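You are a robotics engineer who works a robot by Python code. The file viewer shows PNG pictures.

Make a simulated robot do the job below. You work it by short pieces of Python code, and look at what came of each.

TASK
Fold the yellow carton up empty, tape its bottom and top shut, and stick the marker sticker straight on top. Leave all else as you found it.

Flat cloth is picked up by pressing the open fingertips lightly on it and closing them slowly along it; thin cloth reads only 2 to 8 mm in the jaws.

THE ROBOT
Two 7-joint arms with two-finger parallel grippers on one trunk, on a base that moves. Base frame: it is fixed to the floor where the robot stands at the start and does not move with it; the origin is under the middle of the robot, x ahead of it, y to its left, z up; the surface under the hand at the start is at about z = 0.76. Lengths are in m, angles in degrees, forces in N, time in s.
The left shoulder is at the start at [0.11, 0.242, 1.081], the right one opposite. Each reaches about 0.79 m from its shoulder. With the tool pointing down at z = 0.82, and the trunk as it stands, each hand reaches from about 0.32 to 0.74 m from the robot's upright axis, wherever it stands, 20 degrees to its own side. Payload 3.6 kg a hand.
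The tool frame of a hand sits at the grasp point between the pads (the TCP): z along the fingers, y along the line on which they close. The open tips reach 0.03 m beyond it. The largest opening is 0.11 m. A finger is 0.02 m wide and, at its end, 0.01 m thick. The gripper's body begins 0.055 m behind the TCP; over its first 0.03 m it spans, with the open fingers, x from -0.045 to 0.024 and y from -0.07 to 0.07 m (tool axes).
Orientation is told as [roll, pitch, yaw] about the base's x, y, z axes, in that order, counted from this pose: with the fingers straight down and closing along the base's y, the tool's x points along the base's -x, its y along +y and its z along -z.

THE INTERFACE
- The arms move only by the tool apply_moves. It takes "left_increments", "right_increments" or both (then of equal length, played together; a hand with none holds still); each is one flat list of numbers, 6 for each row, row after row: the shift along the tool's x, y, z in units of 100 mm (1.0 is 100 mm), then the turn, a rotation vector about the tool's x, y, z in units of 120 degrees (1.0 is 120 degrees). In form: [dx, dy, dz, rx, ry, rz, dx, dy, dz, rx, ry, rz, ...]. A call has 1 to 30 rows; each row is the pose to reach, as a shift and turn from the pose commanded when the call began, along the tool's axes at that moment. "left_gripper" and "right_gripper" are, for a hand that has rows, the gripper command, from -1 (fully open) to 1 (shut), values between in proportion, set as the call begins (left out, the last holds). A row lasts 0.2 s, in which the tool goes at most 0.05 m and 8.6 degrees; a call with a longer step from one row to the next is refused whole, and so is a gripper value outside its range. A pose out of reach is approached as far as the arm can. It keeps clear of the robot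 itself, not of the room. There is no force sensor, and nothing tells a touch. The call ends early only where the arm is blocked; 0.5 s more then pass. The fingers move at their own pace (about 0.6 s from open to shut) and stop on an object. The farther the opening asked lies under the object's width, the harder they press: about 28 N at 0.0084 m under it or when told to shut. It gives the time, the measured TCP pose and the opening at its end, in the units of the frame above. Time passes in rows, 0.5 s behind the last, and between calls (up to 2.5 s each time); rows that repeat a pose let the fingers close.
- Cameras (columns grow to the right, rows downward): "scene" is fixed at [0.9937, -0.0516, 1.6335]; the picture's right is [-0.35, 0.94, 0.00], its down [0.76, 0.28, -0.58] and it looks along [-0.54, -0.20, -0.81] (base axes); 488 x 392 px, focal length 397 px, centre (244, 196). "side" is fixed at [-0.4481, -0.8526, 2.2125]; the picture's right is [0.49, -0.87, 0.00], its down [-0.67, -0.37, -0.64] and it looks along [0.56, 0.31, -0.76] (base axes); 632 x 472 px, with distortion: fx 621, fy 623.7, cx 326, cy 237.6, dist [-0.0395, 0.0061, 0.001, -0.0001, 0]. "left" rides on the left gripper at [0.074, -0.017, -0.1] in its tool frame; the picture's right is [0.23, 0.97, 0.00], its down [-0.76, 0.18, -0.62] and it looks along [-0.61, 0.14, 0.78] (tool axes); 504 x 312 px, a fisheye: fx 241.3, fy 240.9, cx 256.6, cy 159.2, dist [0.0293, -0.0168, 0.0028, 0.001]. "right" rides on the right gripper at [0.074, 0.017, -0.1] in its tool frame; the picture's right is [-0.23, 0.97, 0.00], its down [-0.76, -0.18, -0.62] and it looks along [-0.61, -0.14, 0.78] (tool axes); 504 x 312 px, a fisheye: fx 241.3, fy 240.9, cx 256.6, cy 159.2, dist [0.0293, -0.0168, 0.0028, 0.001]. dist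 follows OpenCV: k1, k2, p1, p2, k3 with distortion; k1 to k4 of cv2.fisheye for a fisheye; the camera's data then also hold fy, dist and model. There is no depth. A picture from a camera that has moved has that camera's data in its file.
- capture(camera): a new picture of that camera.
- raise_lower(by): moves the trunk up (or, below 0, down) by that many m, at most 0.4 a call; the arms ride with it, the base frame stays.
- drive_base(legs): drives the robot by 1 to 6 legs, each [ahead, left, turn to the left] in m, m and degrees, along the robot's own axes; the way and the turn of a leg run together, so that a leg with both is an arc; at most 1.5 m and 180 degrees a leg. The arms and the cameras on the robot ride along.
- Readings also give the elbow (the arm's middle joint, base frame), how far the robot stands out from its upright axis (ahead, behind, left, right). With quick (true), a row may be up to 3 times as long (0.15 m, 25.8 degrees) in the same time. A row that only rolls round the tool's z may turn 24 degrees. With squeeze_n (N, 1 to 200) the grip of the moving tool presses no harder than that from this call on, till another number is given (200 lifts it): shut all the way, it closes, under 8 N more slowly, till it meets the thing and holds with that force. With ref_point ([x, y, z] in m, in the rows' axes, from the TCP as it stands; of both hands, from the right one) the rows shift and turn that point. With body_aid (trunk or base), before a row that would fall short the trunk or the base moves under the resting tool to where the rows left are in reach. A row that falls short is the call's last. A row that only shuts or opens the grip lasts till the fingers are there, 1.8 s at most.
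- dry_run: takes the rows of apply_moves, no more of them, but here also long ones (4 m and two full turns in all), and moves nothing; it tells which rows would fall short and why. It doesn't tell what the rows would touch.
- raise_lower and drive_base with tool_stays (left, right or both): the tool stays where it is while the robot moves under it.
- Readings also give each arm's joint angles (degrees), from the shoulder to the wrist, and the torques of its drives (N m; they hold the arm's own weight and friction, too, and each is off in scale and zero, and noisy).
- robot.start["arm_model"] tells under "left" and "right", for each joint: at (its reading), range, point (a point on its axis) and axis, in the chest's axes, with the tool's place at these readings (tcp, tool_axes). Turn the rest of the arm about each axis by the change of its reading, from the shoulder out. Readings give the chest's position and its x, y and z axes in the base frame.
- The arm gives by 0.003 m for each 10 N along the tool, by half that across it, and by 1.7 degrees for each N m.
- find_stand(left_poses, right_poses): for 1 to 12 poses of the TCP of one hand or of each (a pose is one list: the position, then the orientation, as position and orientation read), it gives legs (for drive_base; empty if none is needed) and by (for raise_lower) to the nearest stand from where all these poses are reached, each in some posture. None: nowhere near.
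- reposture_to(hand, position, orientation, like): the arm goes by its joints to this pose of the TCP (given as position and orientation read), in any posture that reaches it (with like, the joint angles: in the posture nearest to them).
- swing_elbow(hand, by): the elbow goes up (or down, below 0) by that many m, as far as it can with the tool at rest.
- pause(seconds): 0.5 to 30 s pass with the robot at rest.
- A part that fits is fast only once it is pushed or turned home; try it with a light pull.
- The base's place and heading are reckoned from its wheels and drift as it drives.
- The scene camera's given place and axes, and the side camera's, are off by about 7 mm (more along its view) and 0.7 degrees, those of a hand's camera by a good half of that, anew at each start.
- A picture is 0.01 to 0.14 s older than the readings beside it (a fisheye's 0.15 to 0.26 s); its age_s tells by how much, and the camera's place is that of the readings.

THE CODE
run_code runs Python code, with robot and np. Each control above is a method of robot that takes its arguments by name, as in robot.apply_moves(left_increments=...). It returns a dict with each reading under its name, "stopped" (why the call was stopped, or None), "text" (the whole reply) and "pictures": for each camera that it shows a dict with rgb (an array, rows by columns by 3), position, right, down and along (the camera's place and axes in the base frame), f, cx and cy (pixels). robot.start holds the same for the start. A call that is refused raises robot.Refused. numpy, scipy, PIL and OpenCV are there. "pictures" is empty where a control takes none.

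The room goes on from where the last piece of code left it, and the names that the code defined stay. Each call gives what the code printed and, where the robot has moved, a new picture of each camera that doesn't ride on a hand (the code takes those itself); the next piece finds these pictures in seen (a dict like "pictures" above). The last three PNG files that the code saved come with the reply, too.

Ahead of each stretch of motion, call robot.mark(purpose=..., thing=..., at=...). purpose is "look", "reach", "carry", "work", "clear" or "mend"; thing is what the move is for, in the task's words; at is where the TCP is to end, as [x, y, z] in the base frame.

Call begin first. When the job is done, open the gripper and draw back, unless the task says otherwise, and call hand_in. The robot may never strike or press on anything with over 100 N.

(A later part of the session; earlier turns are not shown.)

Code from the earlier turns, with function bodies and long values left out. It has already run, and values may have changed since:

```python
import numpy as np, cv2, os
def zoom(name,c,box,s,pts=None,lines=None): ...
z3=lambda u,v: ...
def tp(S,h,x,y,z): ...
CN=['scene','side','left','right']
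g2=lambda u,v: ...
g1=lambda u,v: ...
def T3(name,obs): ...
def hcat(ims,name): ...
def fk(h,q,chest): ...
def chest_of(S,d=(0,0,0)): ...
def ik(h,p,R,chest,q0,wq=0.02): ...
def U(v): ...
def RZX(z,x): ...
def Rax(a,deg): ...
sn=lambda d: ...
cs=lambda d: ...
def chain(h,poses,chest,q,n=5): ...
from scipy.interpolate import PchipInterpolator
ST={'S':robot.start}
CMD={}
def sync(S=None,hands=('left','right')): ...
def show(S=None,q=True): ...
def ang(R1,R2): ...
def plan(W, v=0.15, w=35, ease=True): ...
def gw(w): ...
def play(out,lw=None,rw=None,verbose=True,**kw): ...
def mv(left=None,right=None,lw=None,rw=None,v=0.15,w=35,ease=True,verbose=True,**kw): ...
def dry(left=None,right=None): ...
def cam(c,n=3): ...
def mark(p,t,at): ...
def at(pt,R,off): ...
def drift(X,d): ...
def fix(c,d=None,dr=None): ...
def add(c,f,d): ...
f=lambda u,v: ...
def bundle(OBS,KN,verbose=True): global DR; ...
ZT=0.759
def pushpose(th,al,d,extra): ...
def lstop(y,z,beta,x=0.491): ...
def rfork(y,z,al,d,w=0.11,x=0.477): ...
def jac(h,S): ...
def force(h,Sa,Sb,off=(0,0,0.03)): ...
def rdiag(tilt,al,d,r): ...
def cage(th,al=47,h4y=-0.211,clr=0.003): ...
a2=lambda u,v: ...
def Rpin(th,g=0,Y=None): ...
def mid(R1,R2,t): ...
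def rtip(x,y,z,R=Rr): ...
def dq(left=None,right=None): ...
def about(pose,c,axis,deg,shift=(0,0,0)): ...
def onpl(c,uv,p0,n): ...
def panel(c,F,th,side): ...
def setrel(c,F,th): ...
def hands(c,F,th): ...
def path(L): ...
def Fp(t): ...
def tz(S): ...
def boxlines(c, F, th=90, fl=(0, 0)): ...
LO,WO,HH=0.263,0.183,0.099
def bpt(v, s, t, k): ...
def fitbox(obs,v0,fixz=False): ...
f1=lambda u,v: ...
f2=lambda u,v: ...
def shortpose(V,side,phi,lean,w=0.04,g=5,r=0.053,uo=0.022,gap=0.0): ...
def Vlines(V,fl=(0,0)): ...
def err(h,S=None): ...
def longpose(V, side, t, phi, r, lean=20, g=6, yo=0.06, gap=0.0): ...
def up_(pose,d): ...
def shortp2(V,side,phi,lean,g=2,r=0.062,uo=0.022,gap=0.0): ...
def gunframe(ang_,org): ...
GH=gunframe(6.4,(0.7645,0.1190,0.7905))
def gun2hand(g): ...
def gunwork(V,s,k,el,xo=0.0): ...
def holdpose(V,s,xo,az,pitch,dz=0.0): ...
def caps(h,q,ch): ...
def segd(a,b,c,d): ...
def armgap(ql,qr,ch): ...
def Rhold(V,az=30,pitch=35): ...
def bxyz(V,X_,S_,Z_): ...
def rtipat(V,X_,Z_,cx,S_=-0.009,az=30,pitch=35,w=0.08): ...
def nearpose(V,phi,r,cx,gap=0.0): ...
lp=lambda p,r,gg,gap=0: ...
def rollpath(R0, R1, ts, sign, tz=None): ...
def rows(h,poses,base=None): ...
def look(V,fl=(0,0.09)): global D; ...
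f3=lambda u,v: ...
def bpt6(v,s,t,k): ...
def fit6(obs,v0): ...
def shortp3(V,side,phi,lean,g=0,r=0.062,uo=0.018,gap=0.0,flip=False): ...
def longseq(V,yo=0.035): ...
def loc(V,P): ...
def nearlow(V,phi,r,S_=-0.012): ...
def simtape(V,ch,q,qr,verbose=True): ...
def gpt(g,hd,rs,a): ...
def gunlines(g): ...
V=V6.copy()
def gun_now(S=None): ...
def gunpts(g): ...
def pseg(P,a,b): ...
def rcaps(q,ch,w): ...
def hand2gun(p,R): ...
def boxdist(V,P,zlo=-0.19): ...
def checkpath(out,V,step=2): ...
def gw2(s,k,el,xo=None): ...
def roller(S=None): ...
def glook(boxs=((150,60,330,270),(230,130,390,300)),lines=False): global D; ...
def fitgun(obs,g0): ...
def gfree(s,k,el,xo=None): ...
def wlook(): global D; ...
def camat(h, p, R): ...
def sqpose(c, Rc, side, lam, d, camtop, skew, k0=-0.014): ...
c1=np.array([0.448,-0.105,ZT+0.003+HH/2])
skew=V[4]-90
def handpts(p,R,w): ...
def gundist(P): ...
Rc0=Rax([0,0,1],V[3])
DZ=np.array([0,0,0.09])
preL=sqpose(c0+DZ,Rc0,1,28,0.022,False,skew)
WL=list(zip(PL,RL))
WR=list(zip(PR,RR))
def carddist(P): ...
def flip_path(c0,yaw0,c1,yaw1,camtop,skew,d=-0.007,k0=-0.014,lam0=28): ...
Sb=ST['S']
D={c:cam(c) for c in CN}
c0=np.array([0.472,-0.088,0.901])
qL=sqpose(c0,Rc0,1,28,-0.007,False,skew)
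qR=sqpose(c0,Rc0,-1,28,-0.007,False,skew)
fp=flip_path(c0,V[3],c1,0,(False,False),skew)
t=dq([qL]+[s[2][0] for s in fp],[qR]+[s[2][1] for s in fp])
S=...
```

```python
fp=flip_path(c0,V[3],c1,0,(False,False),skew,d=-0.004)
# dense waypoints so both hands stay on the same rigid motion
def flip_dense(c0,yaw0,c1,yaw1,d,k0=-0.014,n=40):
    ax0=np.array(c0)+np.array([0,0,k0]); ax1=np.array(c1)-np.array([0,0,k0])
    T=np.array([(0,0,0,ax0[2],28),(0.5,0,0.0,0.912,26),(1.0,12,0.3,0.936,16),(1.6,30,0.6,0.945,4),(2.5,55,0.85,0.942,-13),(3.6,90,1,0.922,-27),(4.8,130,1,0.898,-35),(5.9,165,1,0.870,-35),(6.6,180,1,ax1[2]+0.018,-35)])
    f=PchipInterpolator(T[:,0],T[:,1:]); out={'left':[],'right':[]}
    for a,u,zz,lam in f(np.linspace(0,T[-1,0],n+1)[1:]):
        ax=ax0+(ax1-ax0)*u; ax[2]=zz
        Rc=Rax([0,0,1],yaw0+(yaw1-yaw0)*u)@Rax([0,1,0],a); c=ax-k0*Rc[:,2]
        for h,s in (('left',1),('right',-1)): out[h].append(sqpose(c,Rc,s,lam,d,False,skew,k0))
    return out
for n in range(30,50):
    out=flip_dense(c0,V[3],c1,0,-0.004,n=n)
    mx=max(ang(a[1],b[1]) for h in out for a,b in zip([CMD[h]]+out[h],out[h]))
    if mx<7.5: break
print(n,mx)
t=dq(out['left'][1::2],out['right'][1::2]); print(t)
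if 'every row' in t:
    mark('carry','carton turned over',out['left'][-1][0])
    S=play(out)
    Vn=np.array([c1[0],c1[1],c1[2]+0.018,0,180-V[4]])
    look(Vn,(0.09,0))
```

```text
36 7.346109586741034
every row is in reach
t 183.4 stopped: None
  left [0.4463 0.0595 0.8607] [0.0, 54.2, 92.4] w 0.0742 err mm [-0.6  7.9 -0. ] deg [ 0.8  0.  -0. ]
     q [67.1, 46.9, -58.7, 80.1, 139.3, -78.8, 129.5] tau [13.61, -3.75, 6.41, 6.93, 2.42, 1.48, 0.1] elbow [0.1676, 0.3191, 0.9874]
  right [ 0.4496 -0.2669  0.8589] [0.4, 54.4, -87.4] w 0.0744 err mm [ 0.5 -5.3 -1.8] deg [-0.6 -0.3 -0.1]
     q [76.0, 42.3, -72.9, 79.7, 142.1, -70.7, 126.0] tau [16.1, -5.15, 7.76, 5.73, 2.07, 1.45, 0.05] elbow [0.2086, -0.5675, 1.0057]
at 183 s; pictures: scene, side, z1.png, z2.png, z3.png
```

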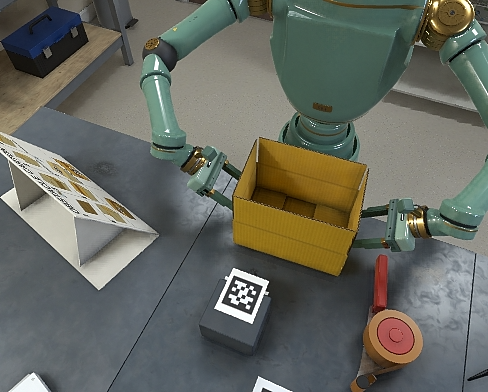

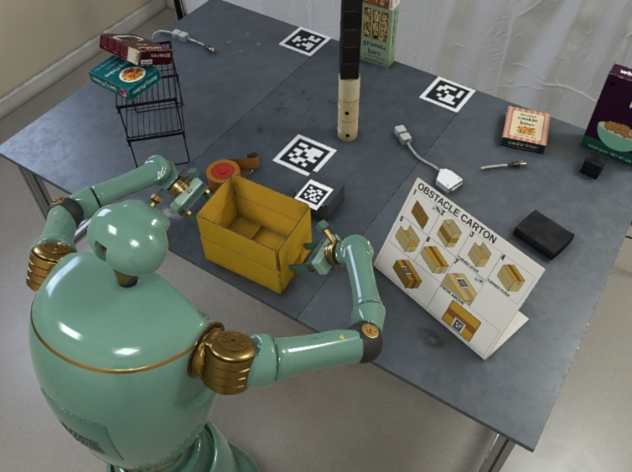

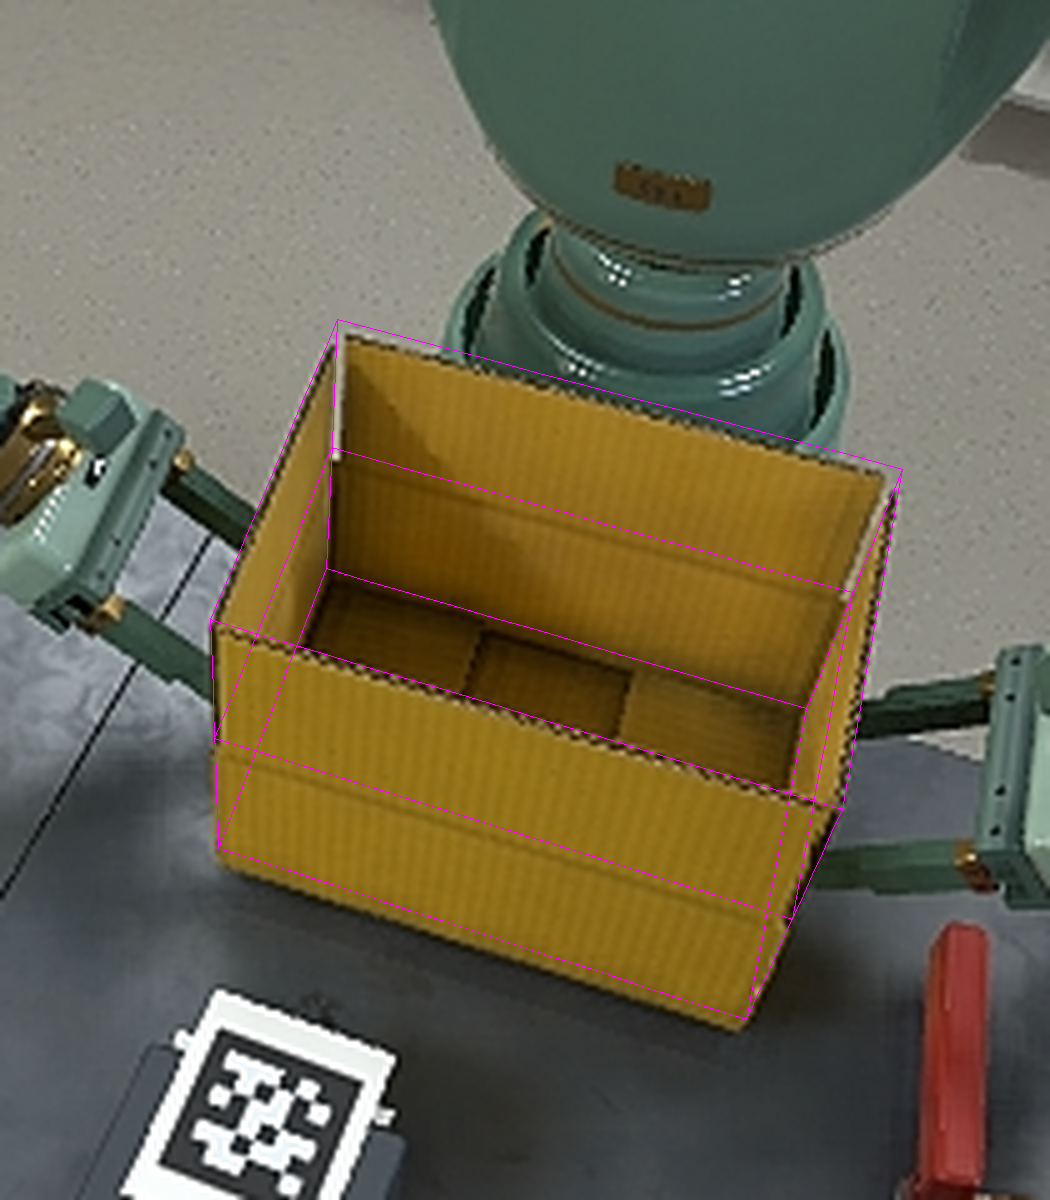

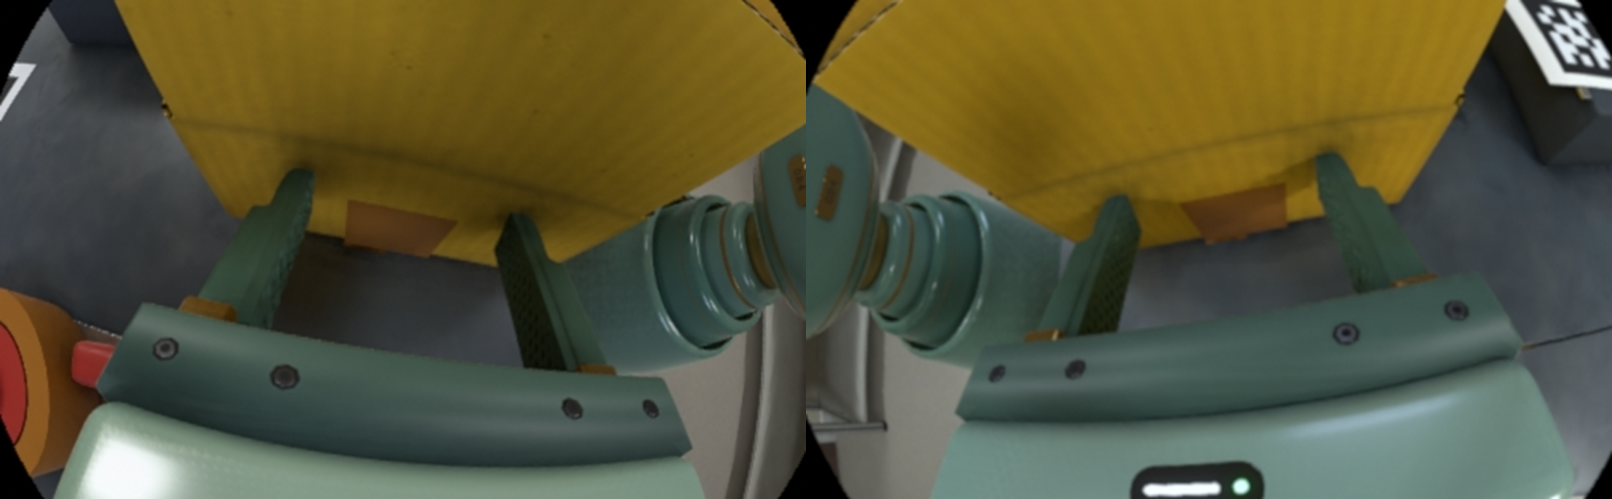

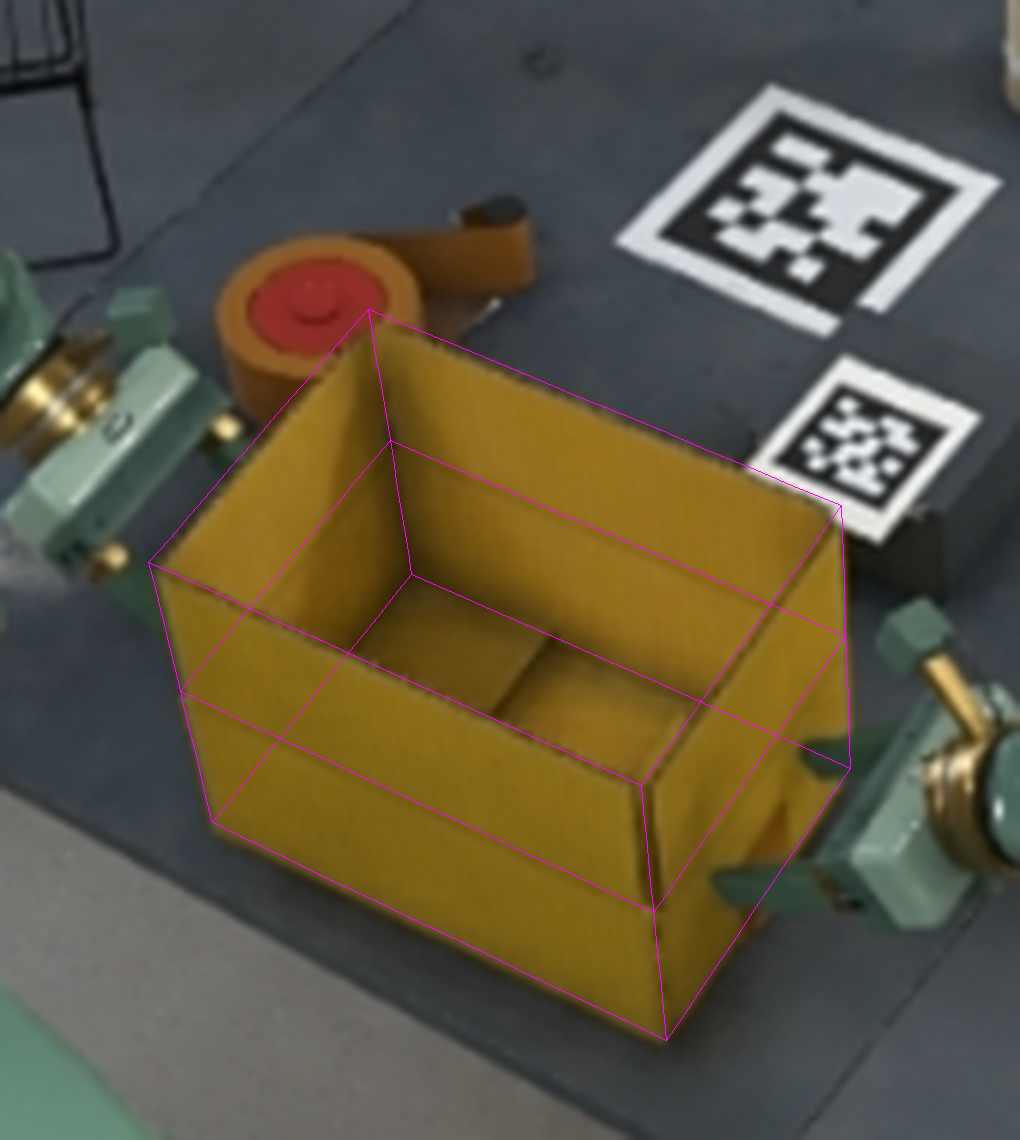

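```python
l0,r0=CMD['left'],CMD['right']; dn=np.array([0,0,-0.0165]); Sq1=ST['S']
mark('carry','carton turned over',l0[0]+dn)
S=mv([(l0[0]+dn,l0[1])],[(r0[0]+dn,r0[1])],v=0.035)
print(force('left',Sq1,S),force('right',Sq1,S))
l0,r0=CMD['left'],CMD['right']
V=np.array([0.449,-0.1045,ZT+0.003+HH/2,0,92.4])
pL=shortp3(V,1,0,22,r=0.066,gap=0.014); pR=shortp3(V,-1,0,22,r=0.066,gap=0.014)
ey=np.array([0,1.,0]); ez=np.array([0,0,1.])
WL=[(l0[0]+0.022*ey+0.002*ez,l0[1]),((l0[0]+pL[0])/2+0.03*ey+0.01*ez,mid(l0[1],pL[1],0.5)),pL]
WR=[(r0[0]-0.022*ey+0.002*ez,r0[1]),((r0[0]+pR[0])/2-0.03*ey+0.01*ez,mid(r0[1],pR[1],0.5)),pR]
out=plan({'left':WL,'right':WR},[0.04,0.12,0.12],40)
Vt=V+np.array([0,0,0.085,0,0])
for i in range(0,len(out['left']),2):
    a=handpts(*out['left'][i],0.074 if i<7 else 0.0); b=handpts(*out['right'][i],0.074 if i<7 else 0.0)
    print(i,round(boxdist(Vt,a),3),round(gundist(a),3),round(boxdist(Vt,b),3),round(carddist(b),3))
seq=[(30,19),(60,16),(90,13),(120,8),(140,3),(157,-1),(168,-5)]
print(dq(WL+[shortp3(V,1,p,l) for p,l in seq],WR+[shortp3(V,-1,p,l) for p,l in seq]))
```

```text
t 184.7 stopped: None
  left [0.4465 0.0601 0.8465] [0.0, 54.7, 92.5] w 0.0742 err mm [-0.4  8.5  2.3] deg [0.3 0.  0.1]
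     q [65.6, 45.8, -58.4, 78.0, 139.5, -78.4, 127.0] tau [10.08, -3.34, 3.61, 5.77, 0.9, 0.93, 0.04] elbow [0.1676, 0.3119, 0.9782]
  right [ 0.4505 -0.2679  0.8452] [0.7, 55.0, -87.1] w 0.074 err mm [ 1.4 -6.3  1. ] deg [ 0.  -0.4 -0.1]
     q [74.2, 41.4, -72.4, 77.7, 142.4, -70.5, 123.4] tau [12.03, -4.74, 4.75, 4.62, 0.8, 0.9, 0.04] elbow [0.2058, -0.5637, 0.9974]
[ 1.6 -0.3 -8.7] [ 0.8  0.6 -8.4]
0 0.0 0.035 0.0 0.139
2 0.014 0.04 0.015 0.132
4 0.013 0.056 0.011 0.142
6 0.007 0.072 0.005 0.158
8 0.021 0.082 0.022 0.174
10 0.02 0.095 0.021 0.186
12 0.013 0.112 0.013 0.202
14 0.001 0.131 0.001 0.215
every row is in reach
at 185 s; pictures: scene, side
```

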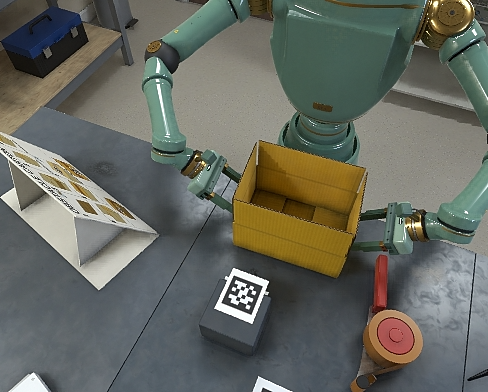

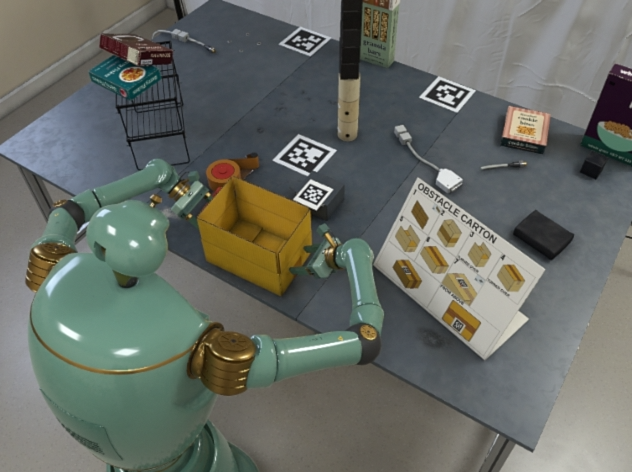

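```python
pL=shortp3(V,1,0,22,r=0.066,gap=0.026); pR=shortp3(V,-1,0,22,r=0.066,gap=0.026)
mark('clear','carton',l0[0]+0.024*ey)
mv([(l0[0]+0.024*ey+0.003*ez,l0[1])],[(r0[0]-0.024*ey+0.003*ez,r0[1])],v=0.05,verbose=False)
WL=[((l0[0]+pL[0])/2+0.028*ey+0.01*ez,mid(l0[1],pL[1],0.5)),pL]
WR=[((r0[0]+pR[0])/2-0.028*ey+0.01*ez,mid(r0[1],pR[1],0.5)),pR]
mark('reach','short flaps of the carton',pL[0])
S=mv(WL,WR,lw=0,rw=0,v=0.12,w=40)
S0=S
look(V,(0.09,0))
```

```text
t 189.1 stopped: None
  left [0.4667 0.0588 0.9556] [-21.9, -0.1, 0.0] w 0.0 err mm [-0.3  1.5 -1.2] deg [ 0.1 -0.1  0. ]
     q [85.3, 36.6, -56.8, 81.6, 128.7, -117.5, 80.6] tau [14.85, 1.93, 6.6, 2.07, 0.33, 0.38, 0.11] elbow [0.2338, 0.273, 1.0453]
  right [ 0.4674 -0.2668  0.9544] [22.0, 0.0, 0.1] w 0.0002 err mm [ 0.4 -0.5 -2.4] deg [-0.  -0.   0.1]
     q [92.3, 32.9, -69.1, 82.2, 127.3, -105.7, 81.7] tau [17.36, 0.84, 7.06, 1.15, 0.36, 0.24, 0.08] elbow [0.2543, -0.5213, 1.0671]
at 189 s; pictures: scene, side, z1.png, z2.png, z3.png
```

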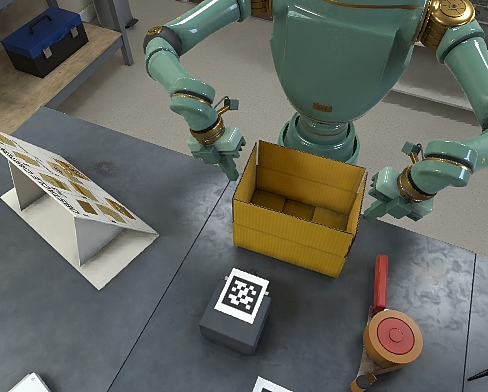

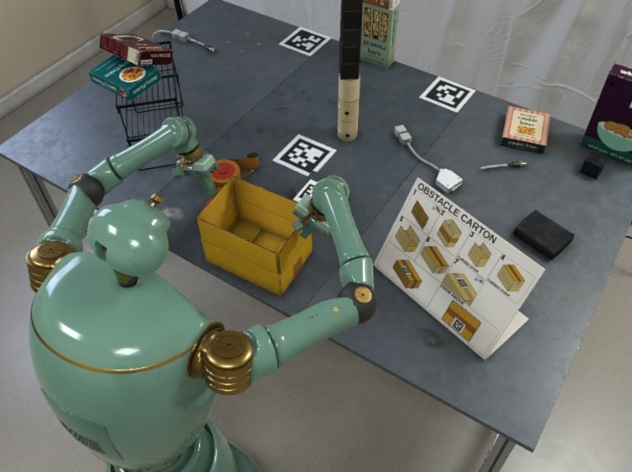

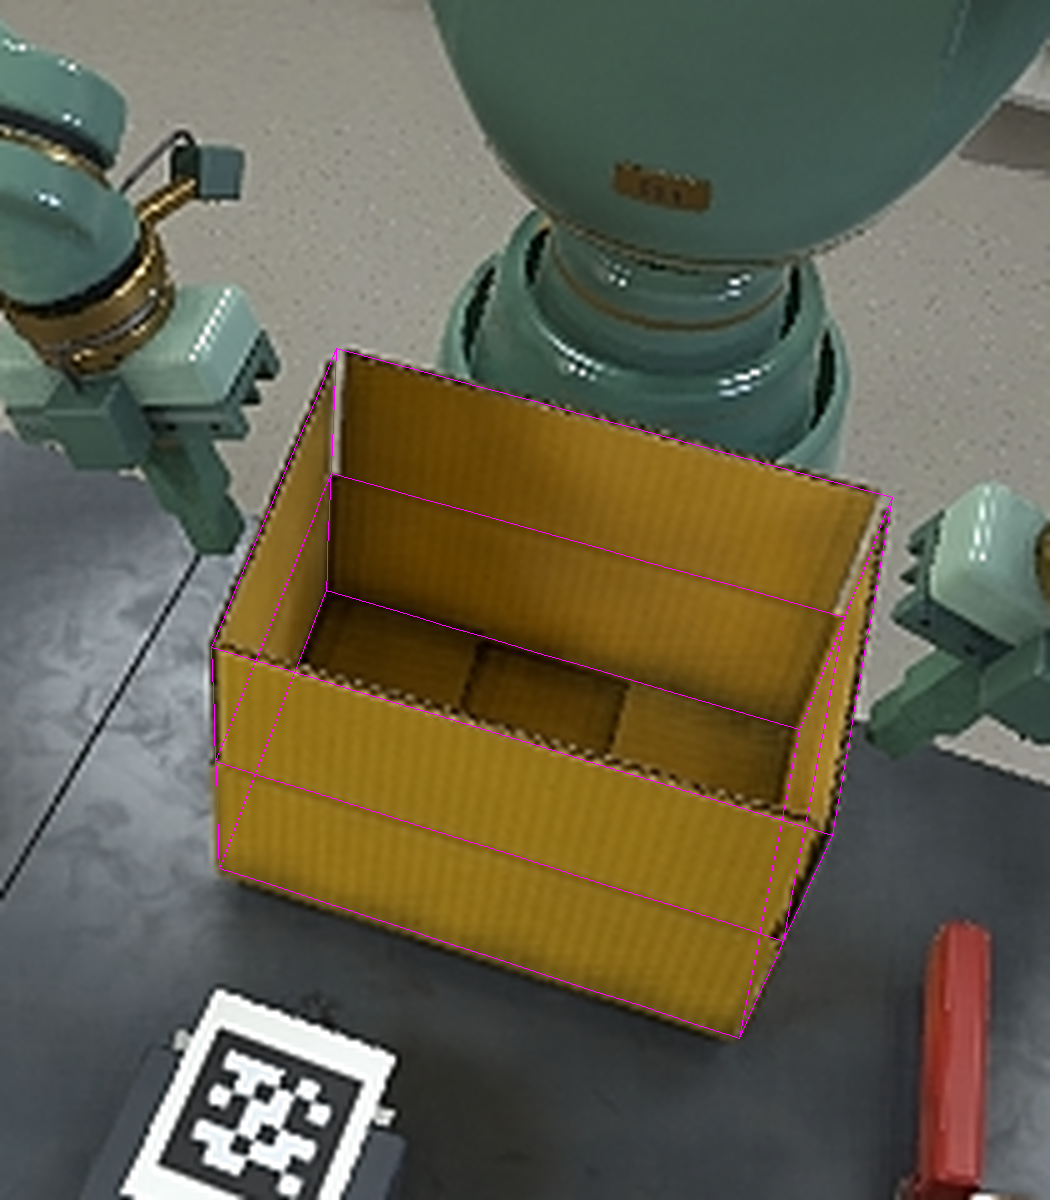

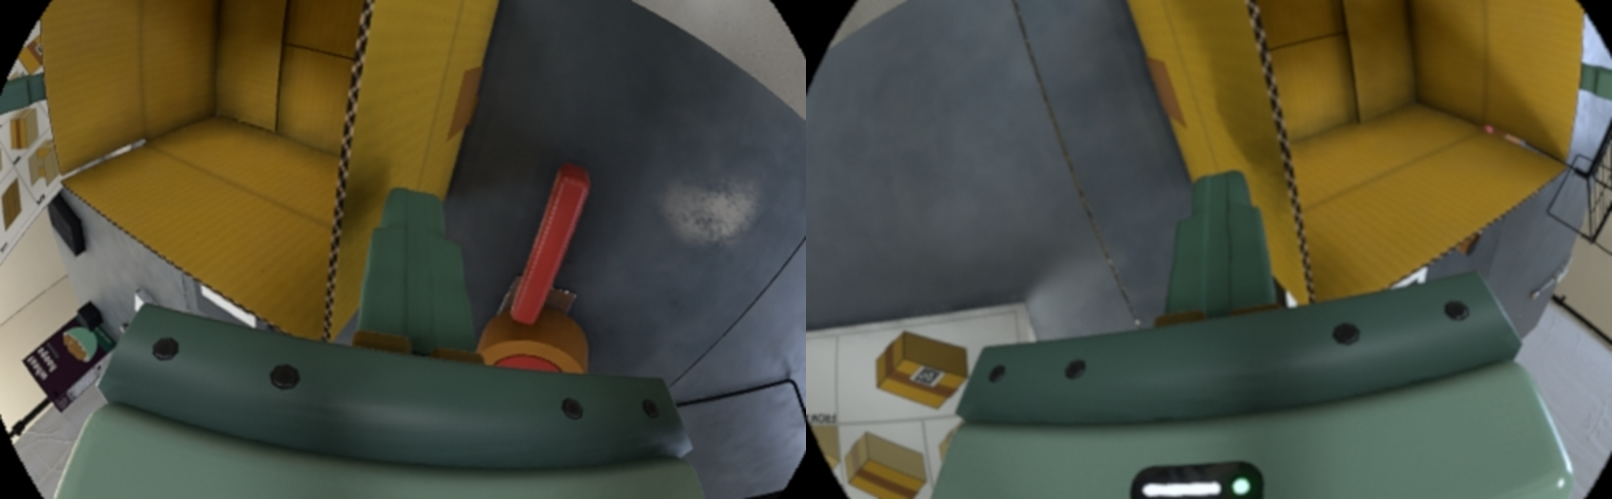

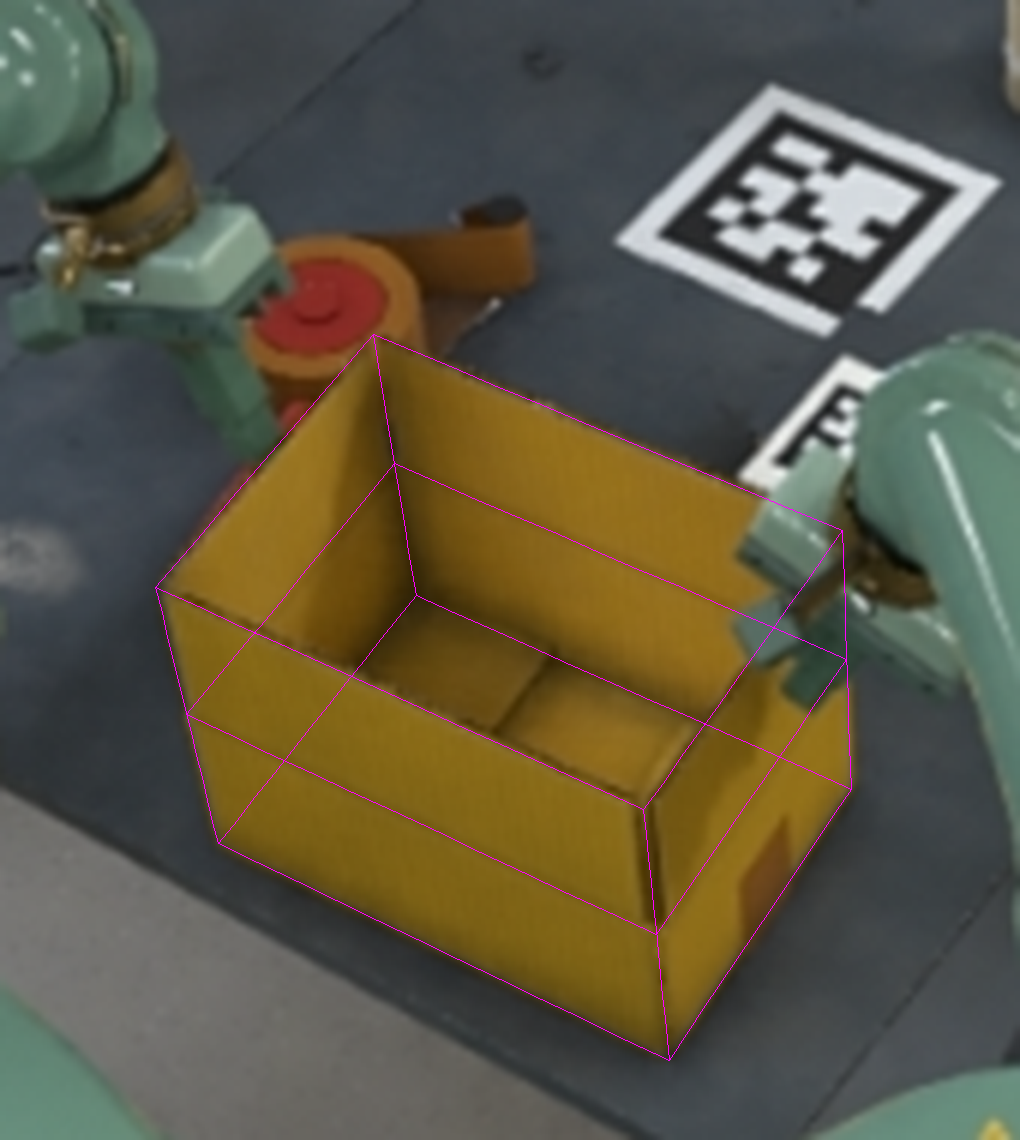

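```python
seq=[(15,20,0.066),(40,18,0.064),(65,16,0.062),(90,13,0.062),(110,10,0.062)]
WL=[shortp3(V,1,p,l,r=r_,gap=0.008*max(0,cs(p))) for p,l,r_ in seq]; WR=[shortp3(V,-1,p,l,r=r_,gap=0.008*max(0,cs(p))) for p,l,r_ in seq]
mark('work','short flaps of the carton',shortp3(V,1,168,-5)[0])
S=mv(WL,WR,v=0.07,w=25)
print(force('left',S0,S),force('right',S0,S))
look(V,(0.09,0))
```

```text
t 191.8 stopped: None
  left [ 0.4666 -0.037   0.8729] [-10.0, -0.3, -0.1] w 0.0 err mm [-0.4 -0.9  1.3] deg [-0.  -0.3 -0.1]
     q [82.7, 21.3, -66.3, 77.2, 111.6, -113.7, 87.6] tau [13.82, 0.63, 5.55, 2.44, 0.39, 0.1, 0.06] elbow [0.2612, 0.195, 1.0201]
  right [ 0.4669 -0.1723  0.8712] [10.0, -0.3, -0.1] w 0.0002 err mm [-0.1  0.6 -0.4] deg [-0.  -0.3 -0.1]
     q [90.3, 14.8, -79.1, 72.0, 113.4, -102.7, 88.2] tau [15.74, -1.0, 6.11, 0.84, -0.02, 0.32, -0.03] elbow [0.2822, -0.4256, 1.0478]
[-1.6  0.6 -1.9] [ 2.3  1.6 -4.6]
at 192 s; pictures: scene, side, z1.png, z2.png, z3.png
```

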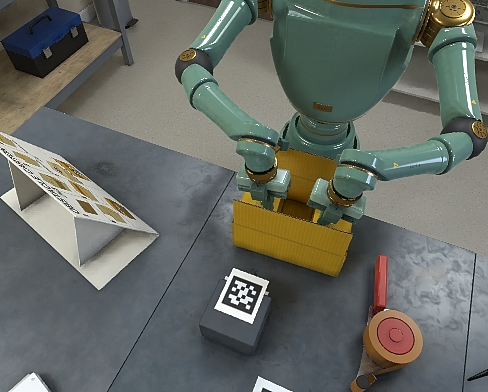

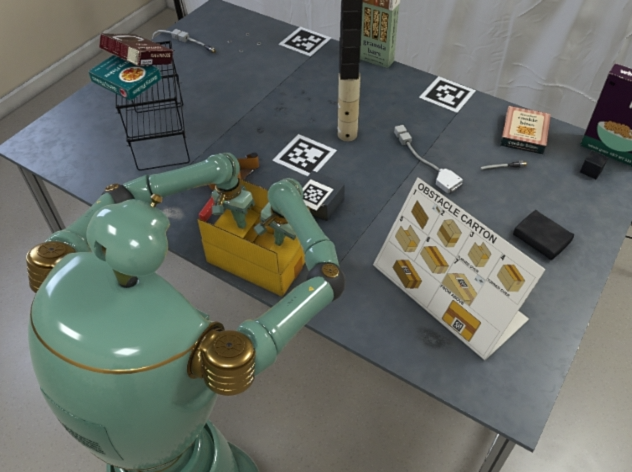

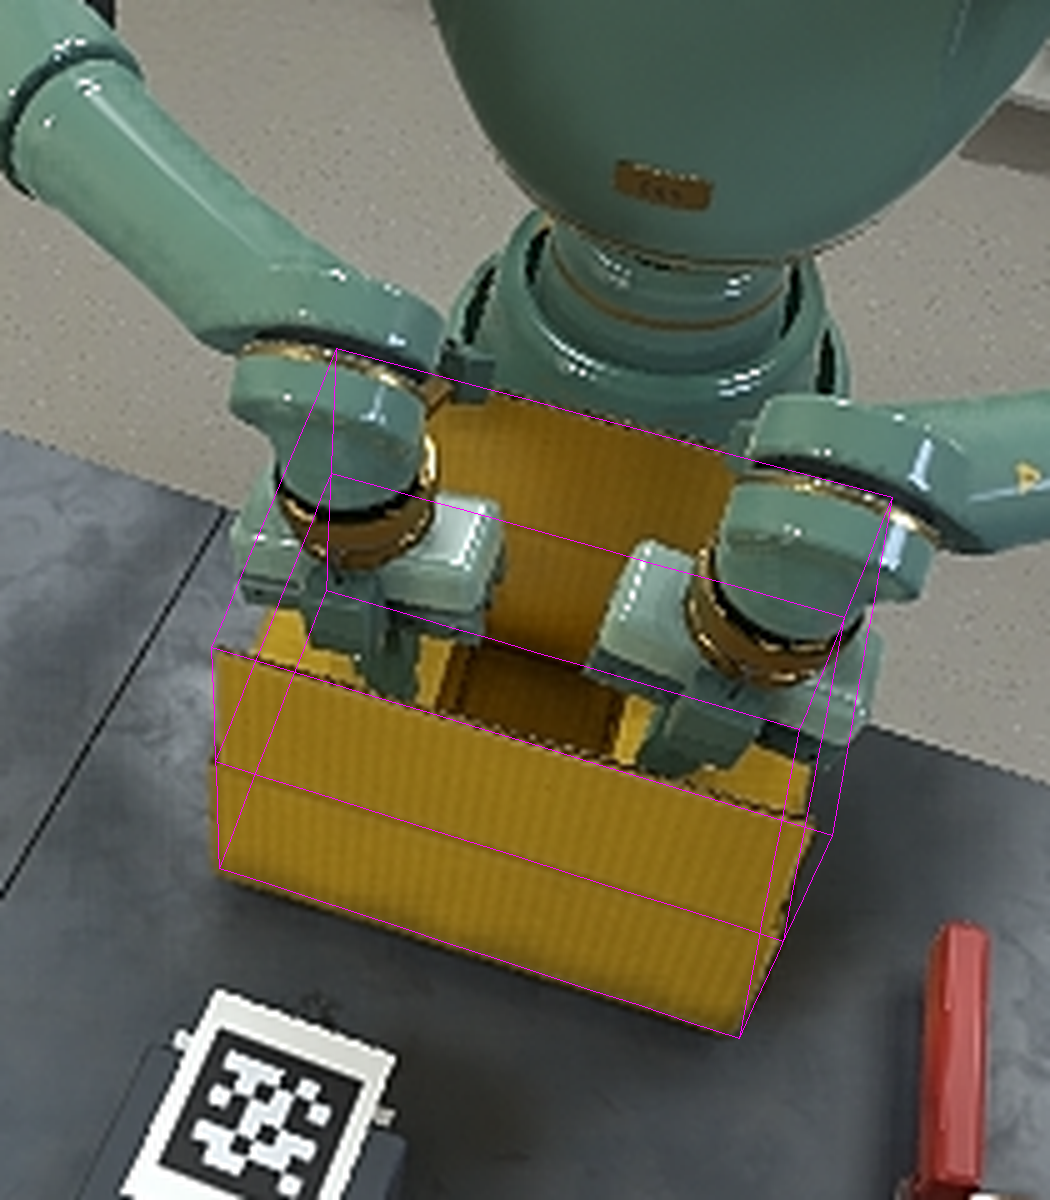

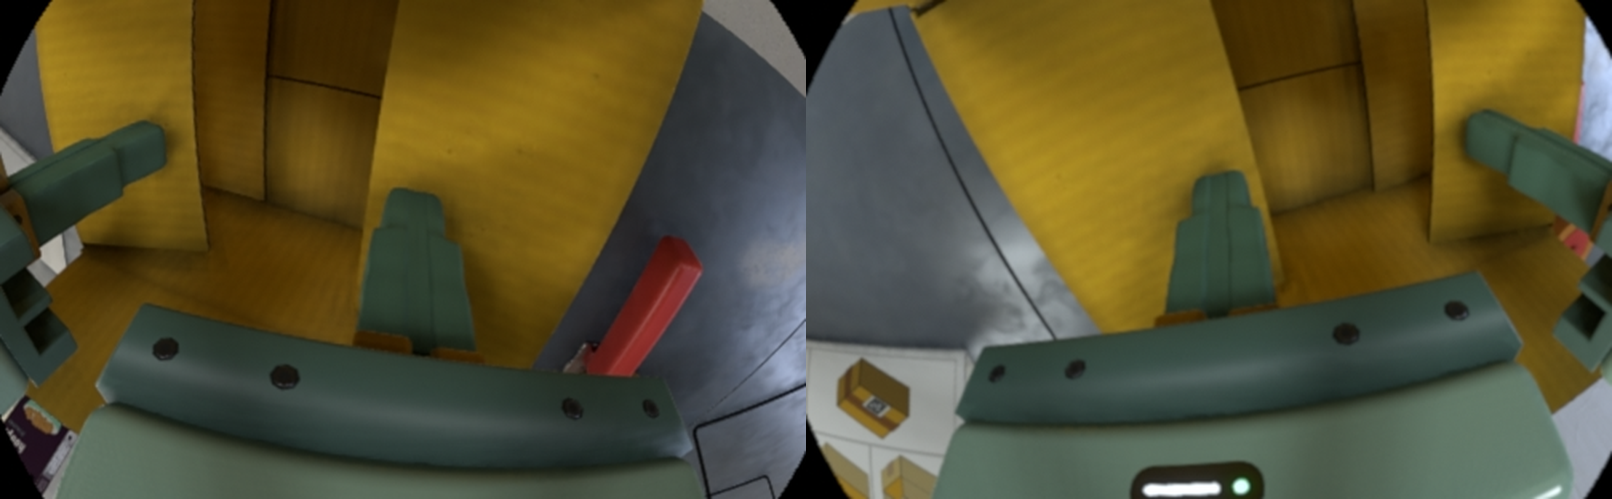

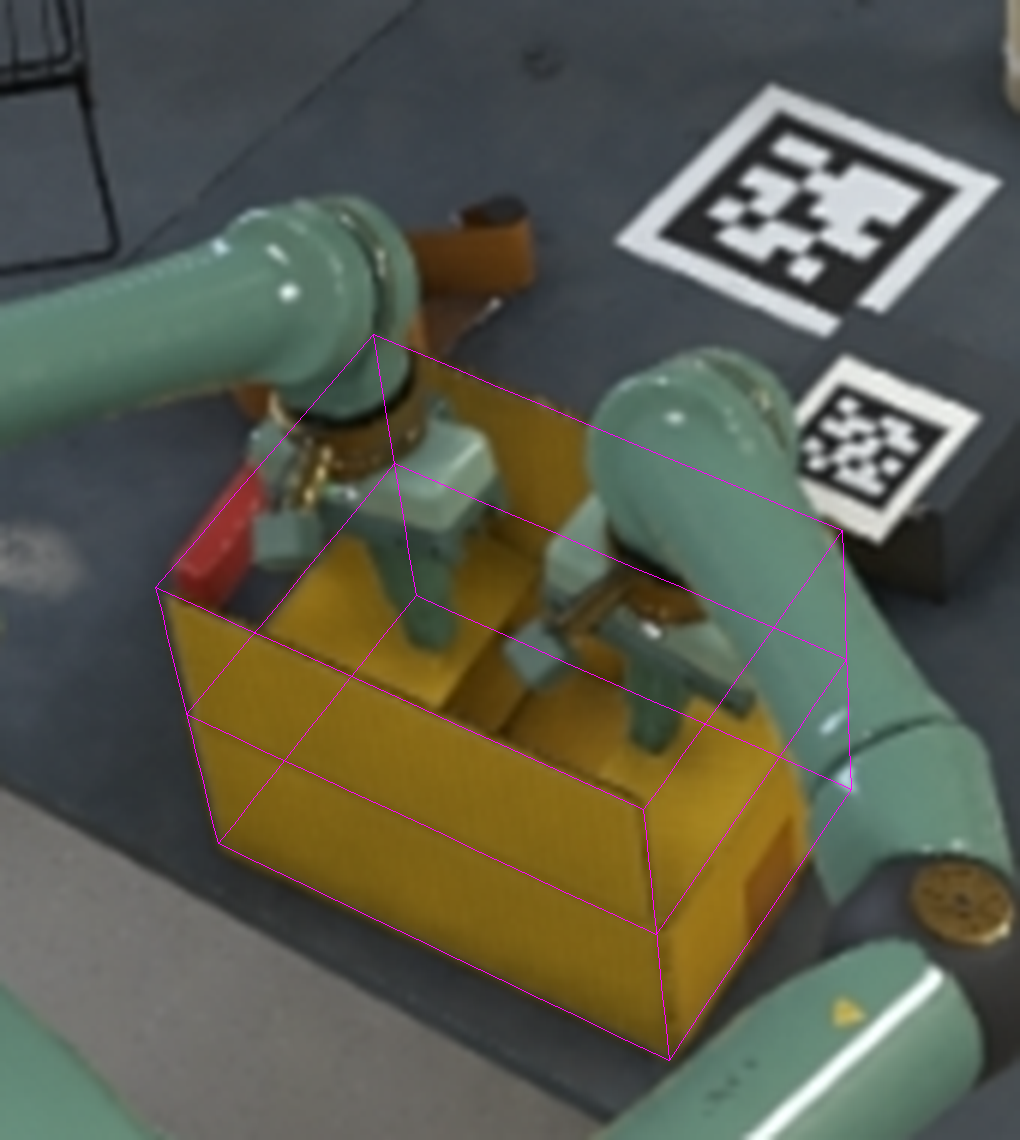

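```python
V[1]-=0.001
seq=[(125,7),(142,3),(157,-1),(169,-5)]
S=mv([shortp3(V,1,p,l) for p,l in seq],[shortp3(V,-1,p,l) for p,l in seq],v=[0.06,0.06,0.05,0.04],w=25)
print(force('left',S0,S),force('right',S0,S))
seq=[(157,-1,0),(135,4,0),(110,9,0),(85,13,0.0),(60,15,0.012)]
WL=[shortp3(V,1,p,l,gap=g_) for p,l,g_ in seq]; WR=[shortp3(V,-1,p,l,gap=g_) for p,l,g_ in seq]
WL[-1]=(WL[-1][0]+np.array([0,-0.012,0.012]),WL[-1][1]); WR[-1]=(WR[-1][0]+np.array([0,0.006,0.012]),WR[-1][1])
mark('clear','short flaps of the carton',WL[-1][0])
S=mv(WL,WR,v=[0.05,0.06,0.07,0.08,0.12],w=25)
look(V,(0.09,0))
```

```text
t 193.5 stopped: None
  left [4.671e-01 8.000e-04 8.283e-01] [5.0, 0.2, 0.3] w 0.0 err mm [ 0.1  0.7 -0.4] deg [-0.   0.2  0.3]
     q [82.9, 20.1, -74.3, 73.8, 107.1, -119.3, 90.8] tau [16.58, 1.36, 5.63, 1.4, -0.48, -0.73, 0.06] elbow [0.2601, 0.1868, 1.0151]
  right [ 0.4664 -0.2093  0.8266] [-4.4, 0.1, -0.2] w 0.0002 err mm [-0.6  1.8 -2.1] deg [ 0.6  0.1 -0.2]
     q [90.2, 12.8, -86.6, 68.2, 110.9, -109.1, 91.3] tau [18.2, 0.53, 5.62, -0.16, -0.32, -0.71, 0.08] elbow [0.2821, -0.4175, 1.044]
[0.1 4.9 1.6] [ 0.5 -4.5 -0.3]
t 195.9 stopped: None
  left [ 0.4683 -0.0327  0.9437] [-14.9, 0.3, 0.4] w 0.0 err mm [ 1.3  1.5 -2.5] deg [0.1 0.3 0.4]
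     q [89.2, 23.7, -64.0, 78.7, 122.7, -117.8, 91.1] tau [16.25, -0.1, 6.38, 1.64, 0.3, 0.13, 0.06] elbow [0.2663, 0.2089, 1.0511]
  right [ 0.4659 -0.1822  0.9464] [15.2, 0.1, -0.2] w 0.0002 err mm [-1.1  0.6  0.2] deg [ 0.2  0.1 -0.2]
     q [96.3, 19.1, -75.5, 76.0, 123.1, -106.3, 90.3] tau [17.29, -0.61, 7.17, 0.53, 0.26, 0.19, -0.02] elbow [0.2815, -0.451, 1.0852]
at 196 s; pictures: scene, side, z1.png, z2.png, z3.png
```

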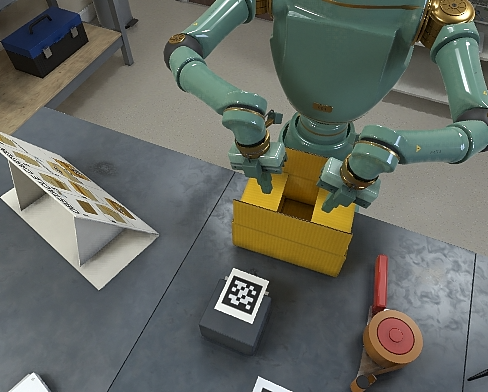

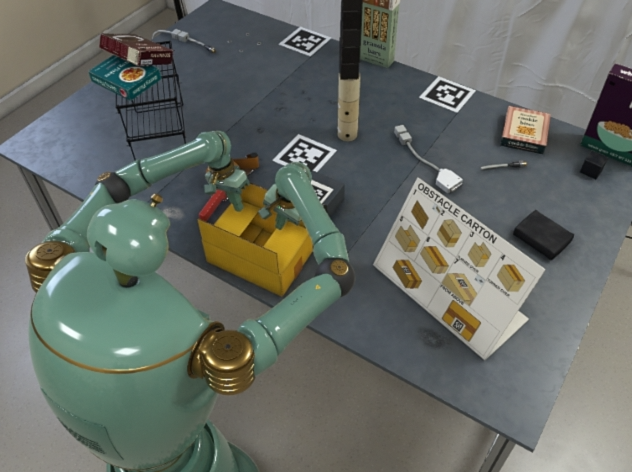

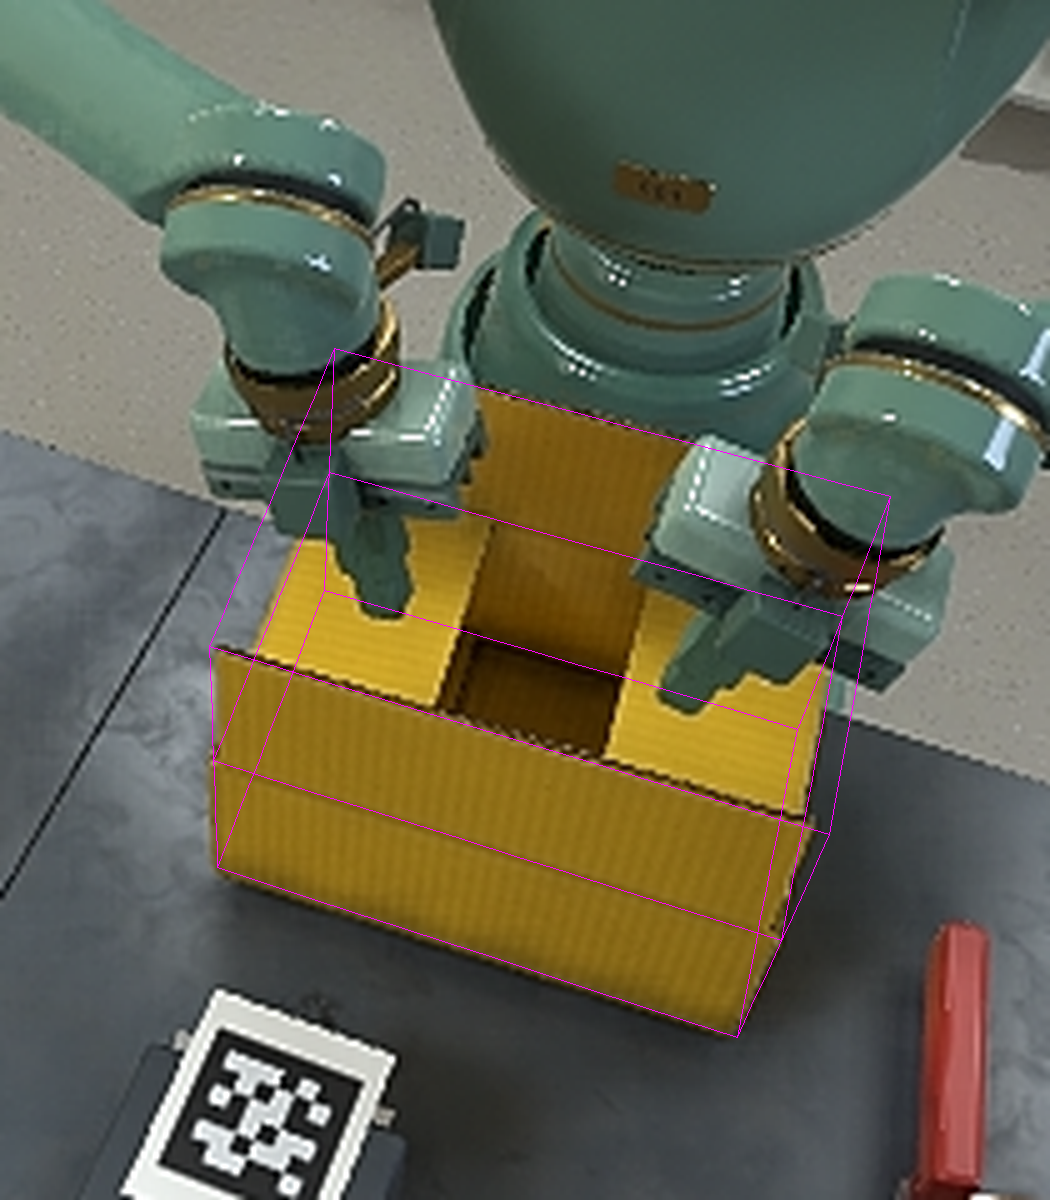

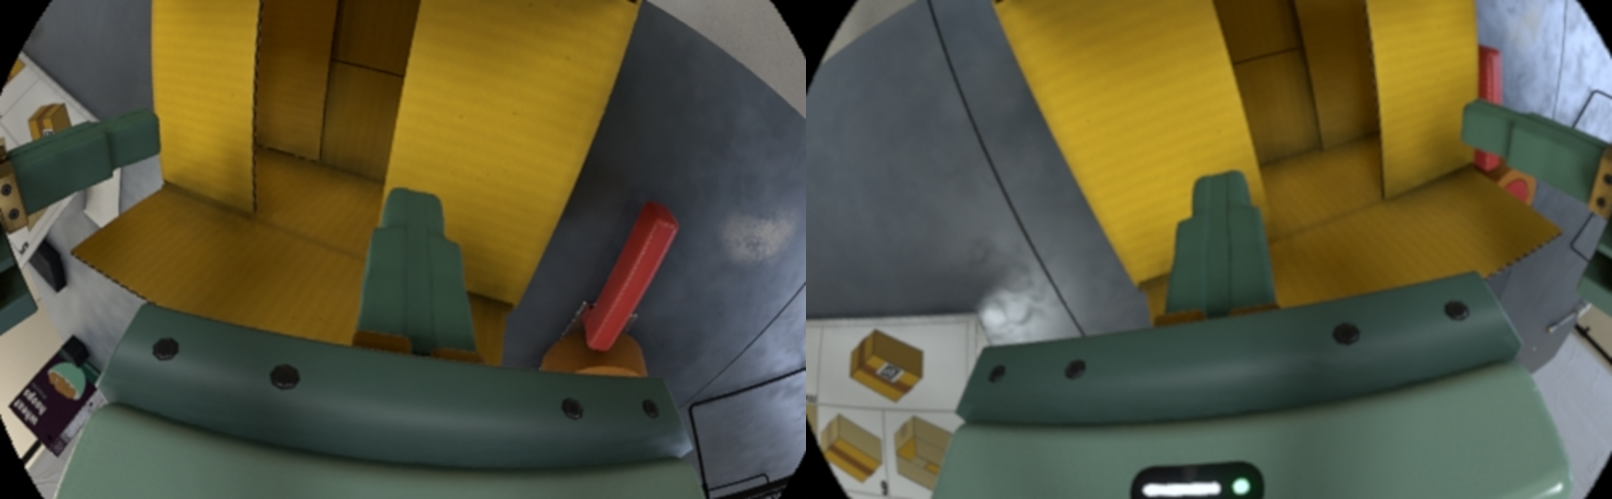

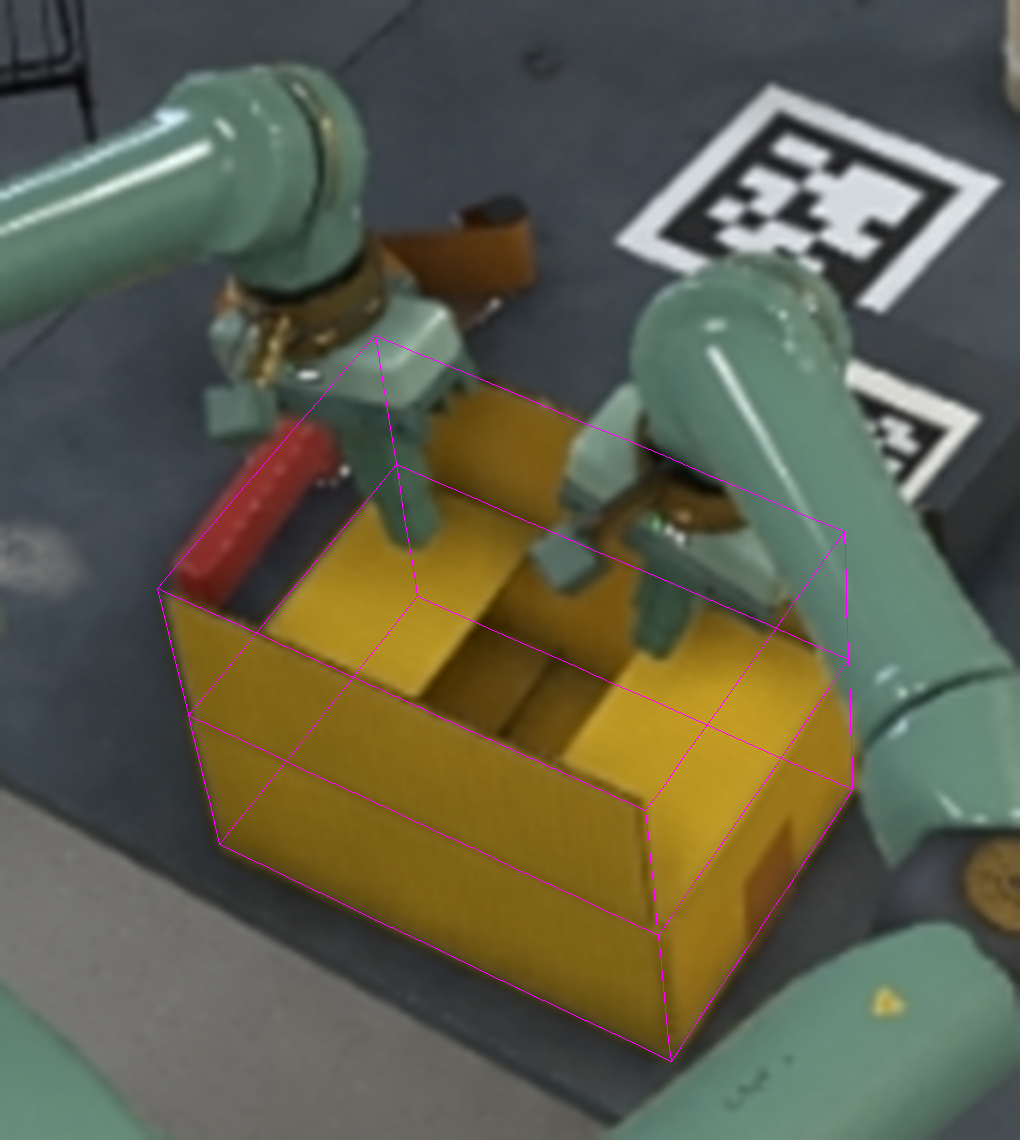

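```python
cl,cr=fix(D['left']),fix(D['right'])
zoom('z1.png',cl,(80,90,260,190),7); zoom('z2.png',cr,(270,80,450,180),7); zoom('z3.png',fix(D['scene']),(270,160,340,230),14)
```

```text
at 196 s; pictures: z1.png, z2.png, z3.png
```

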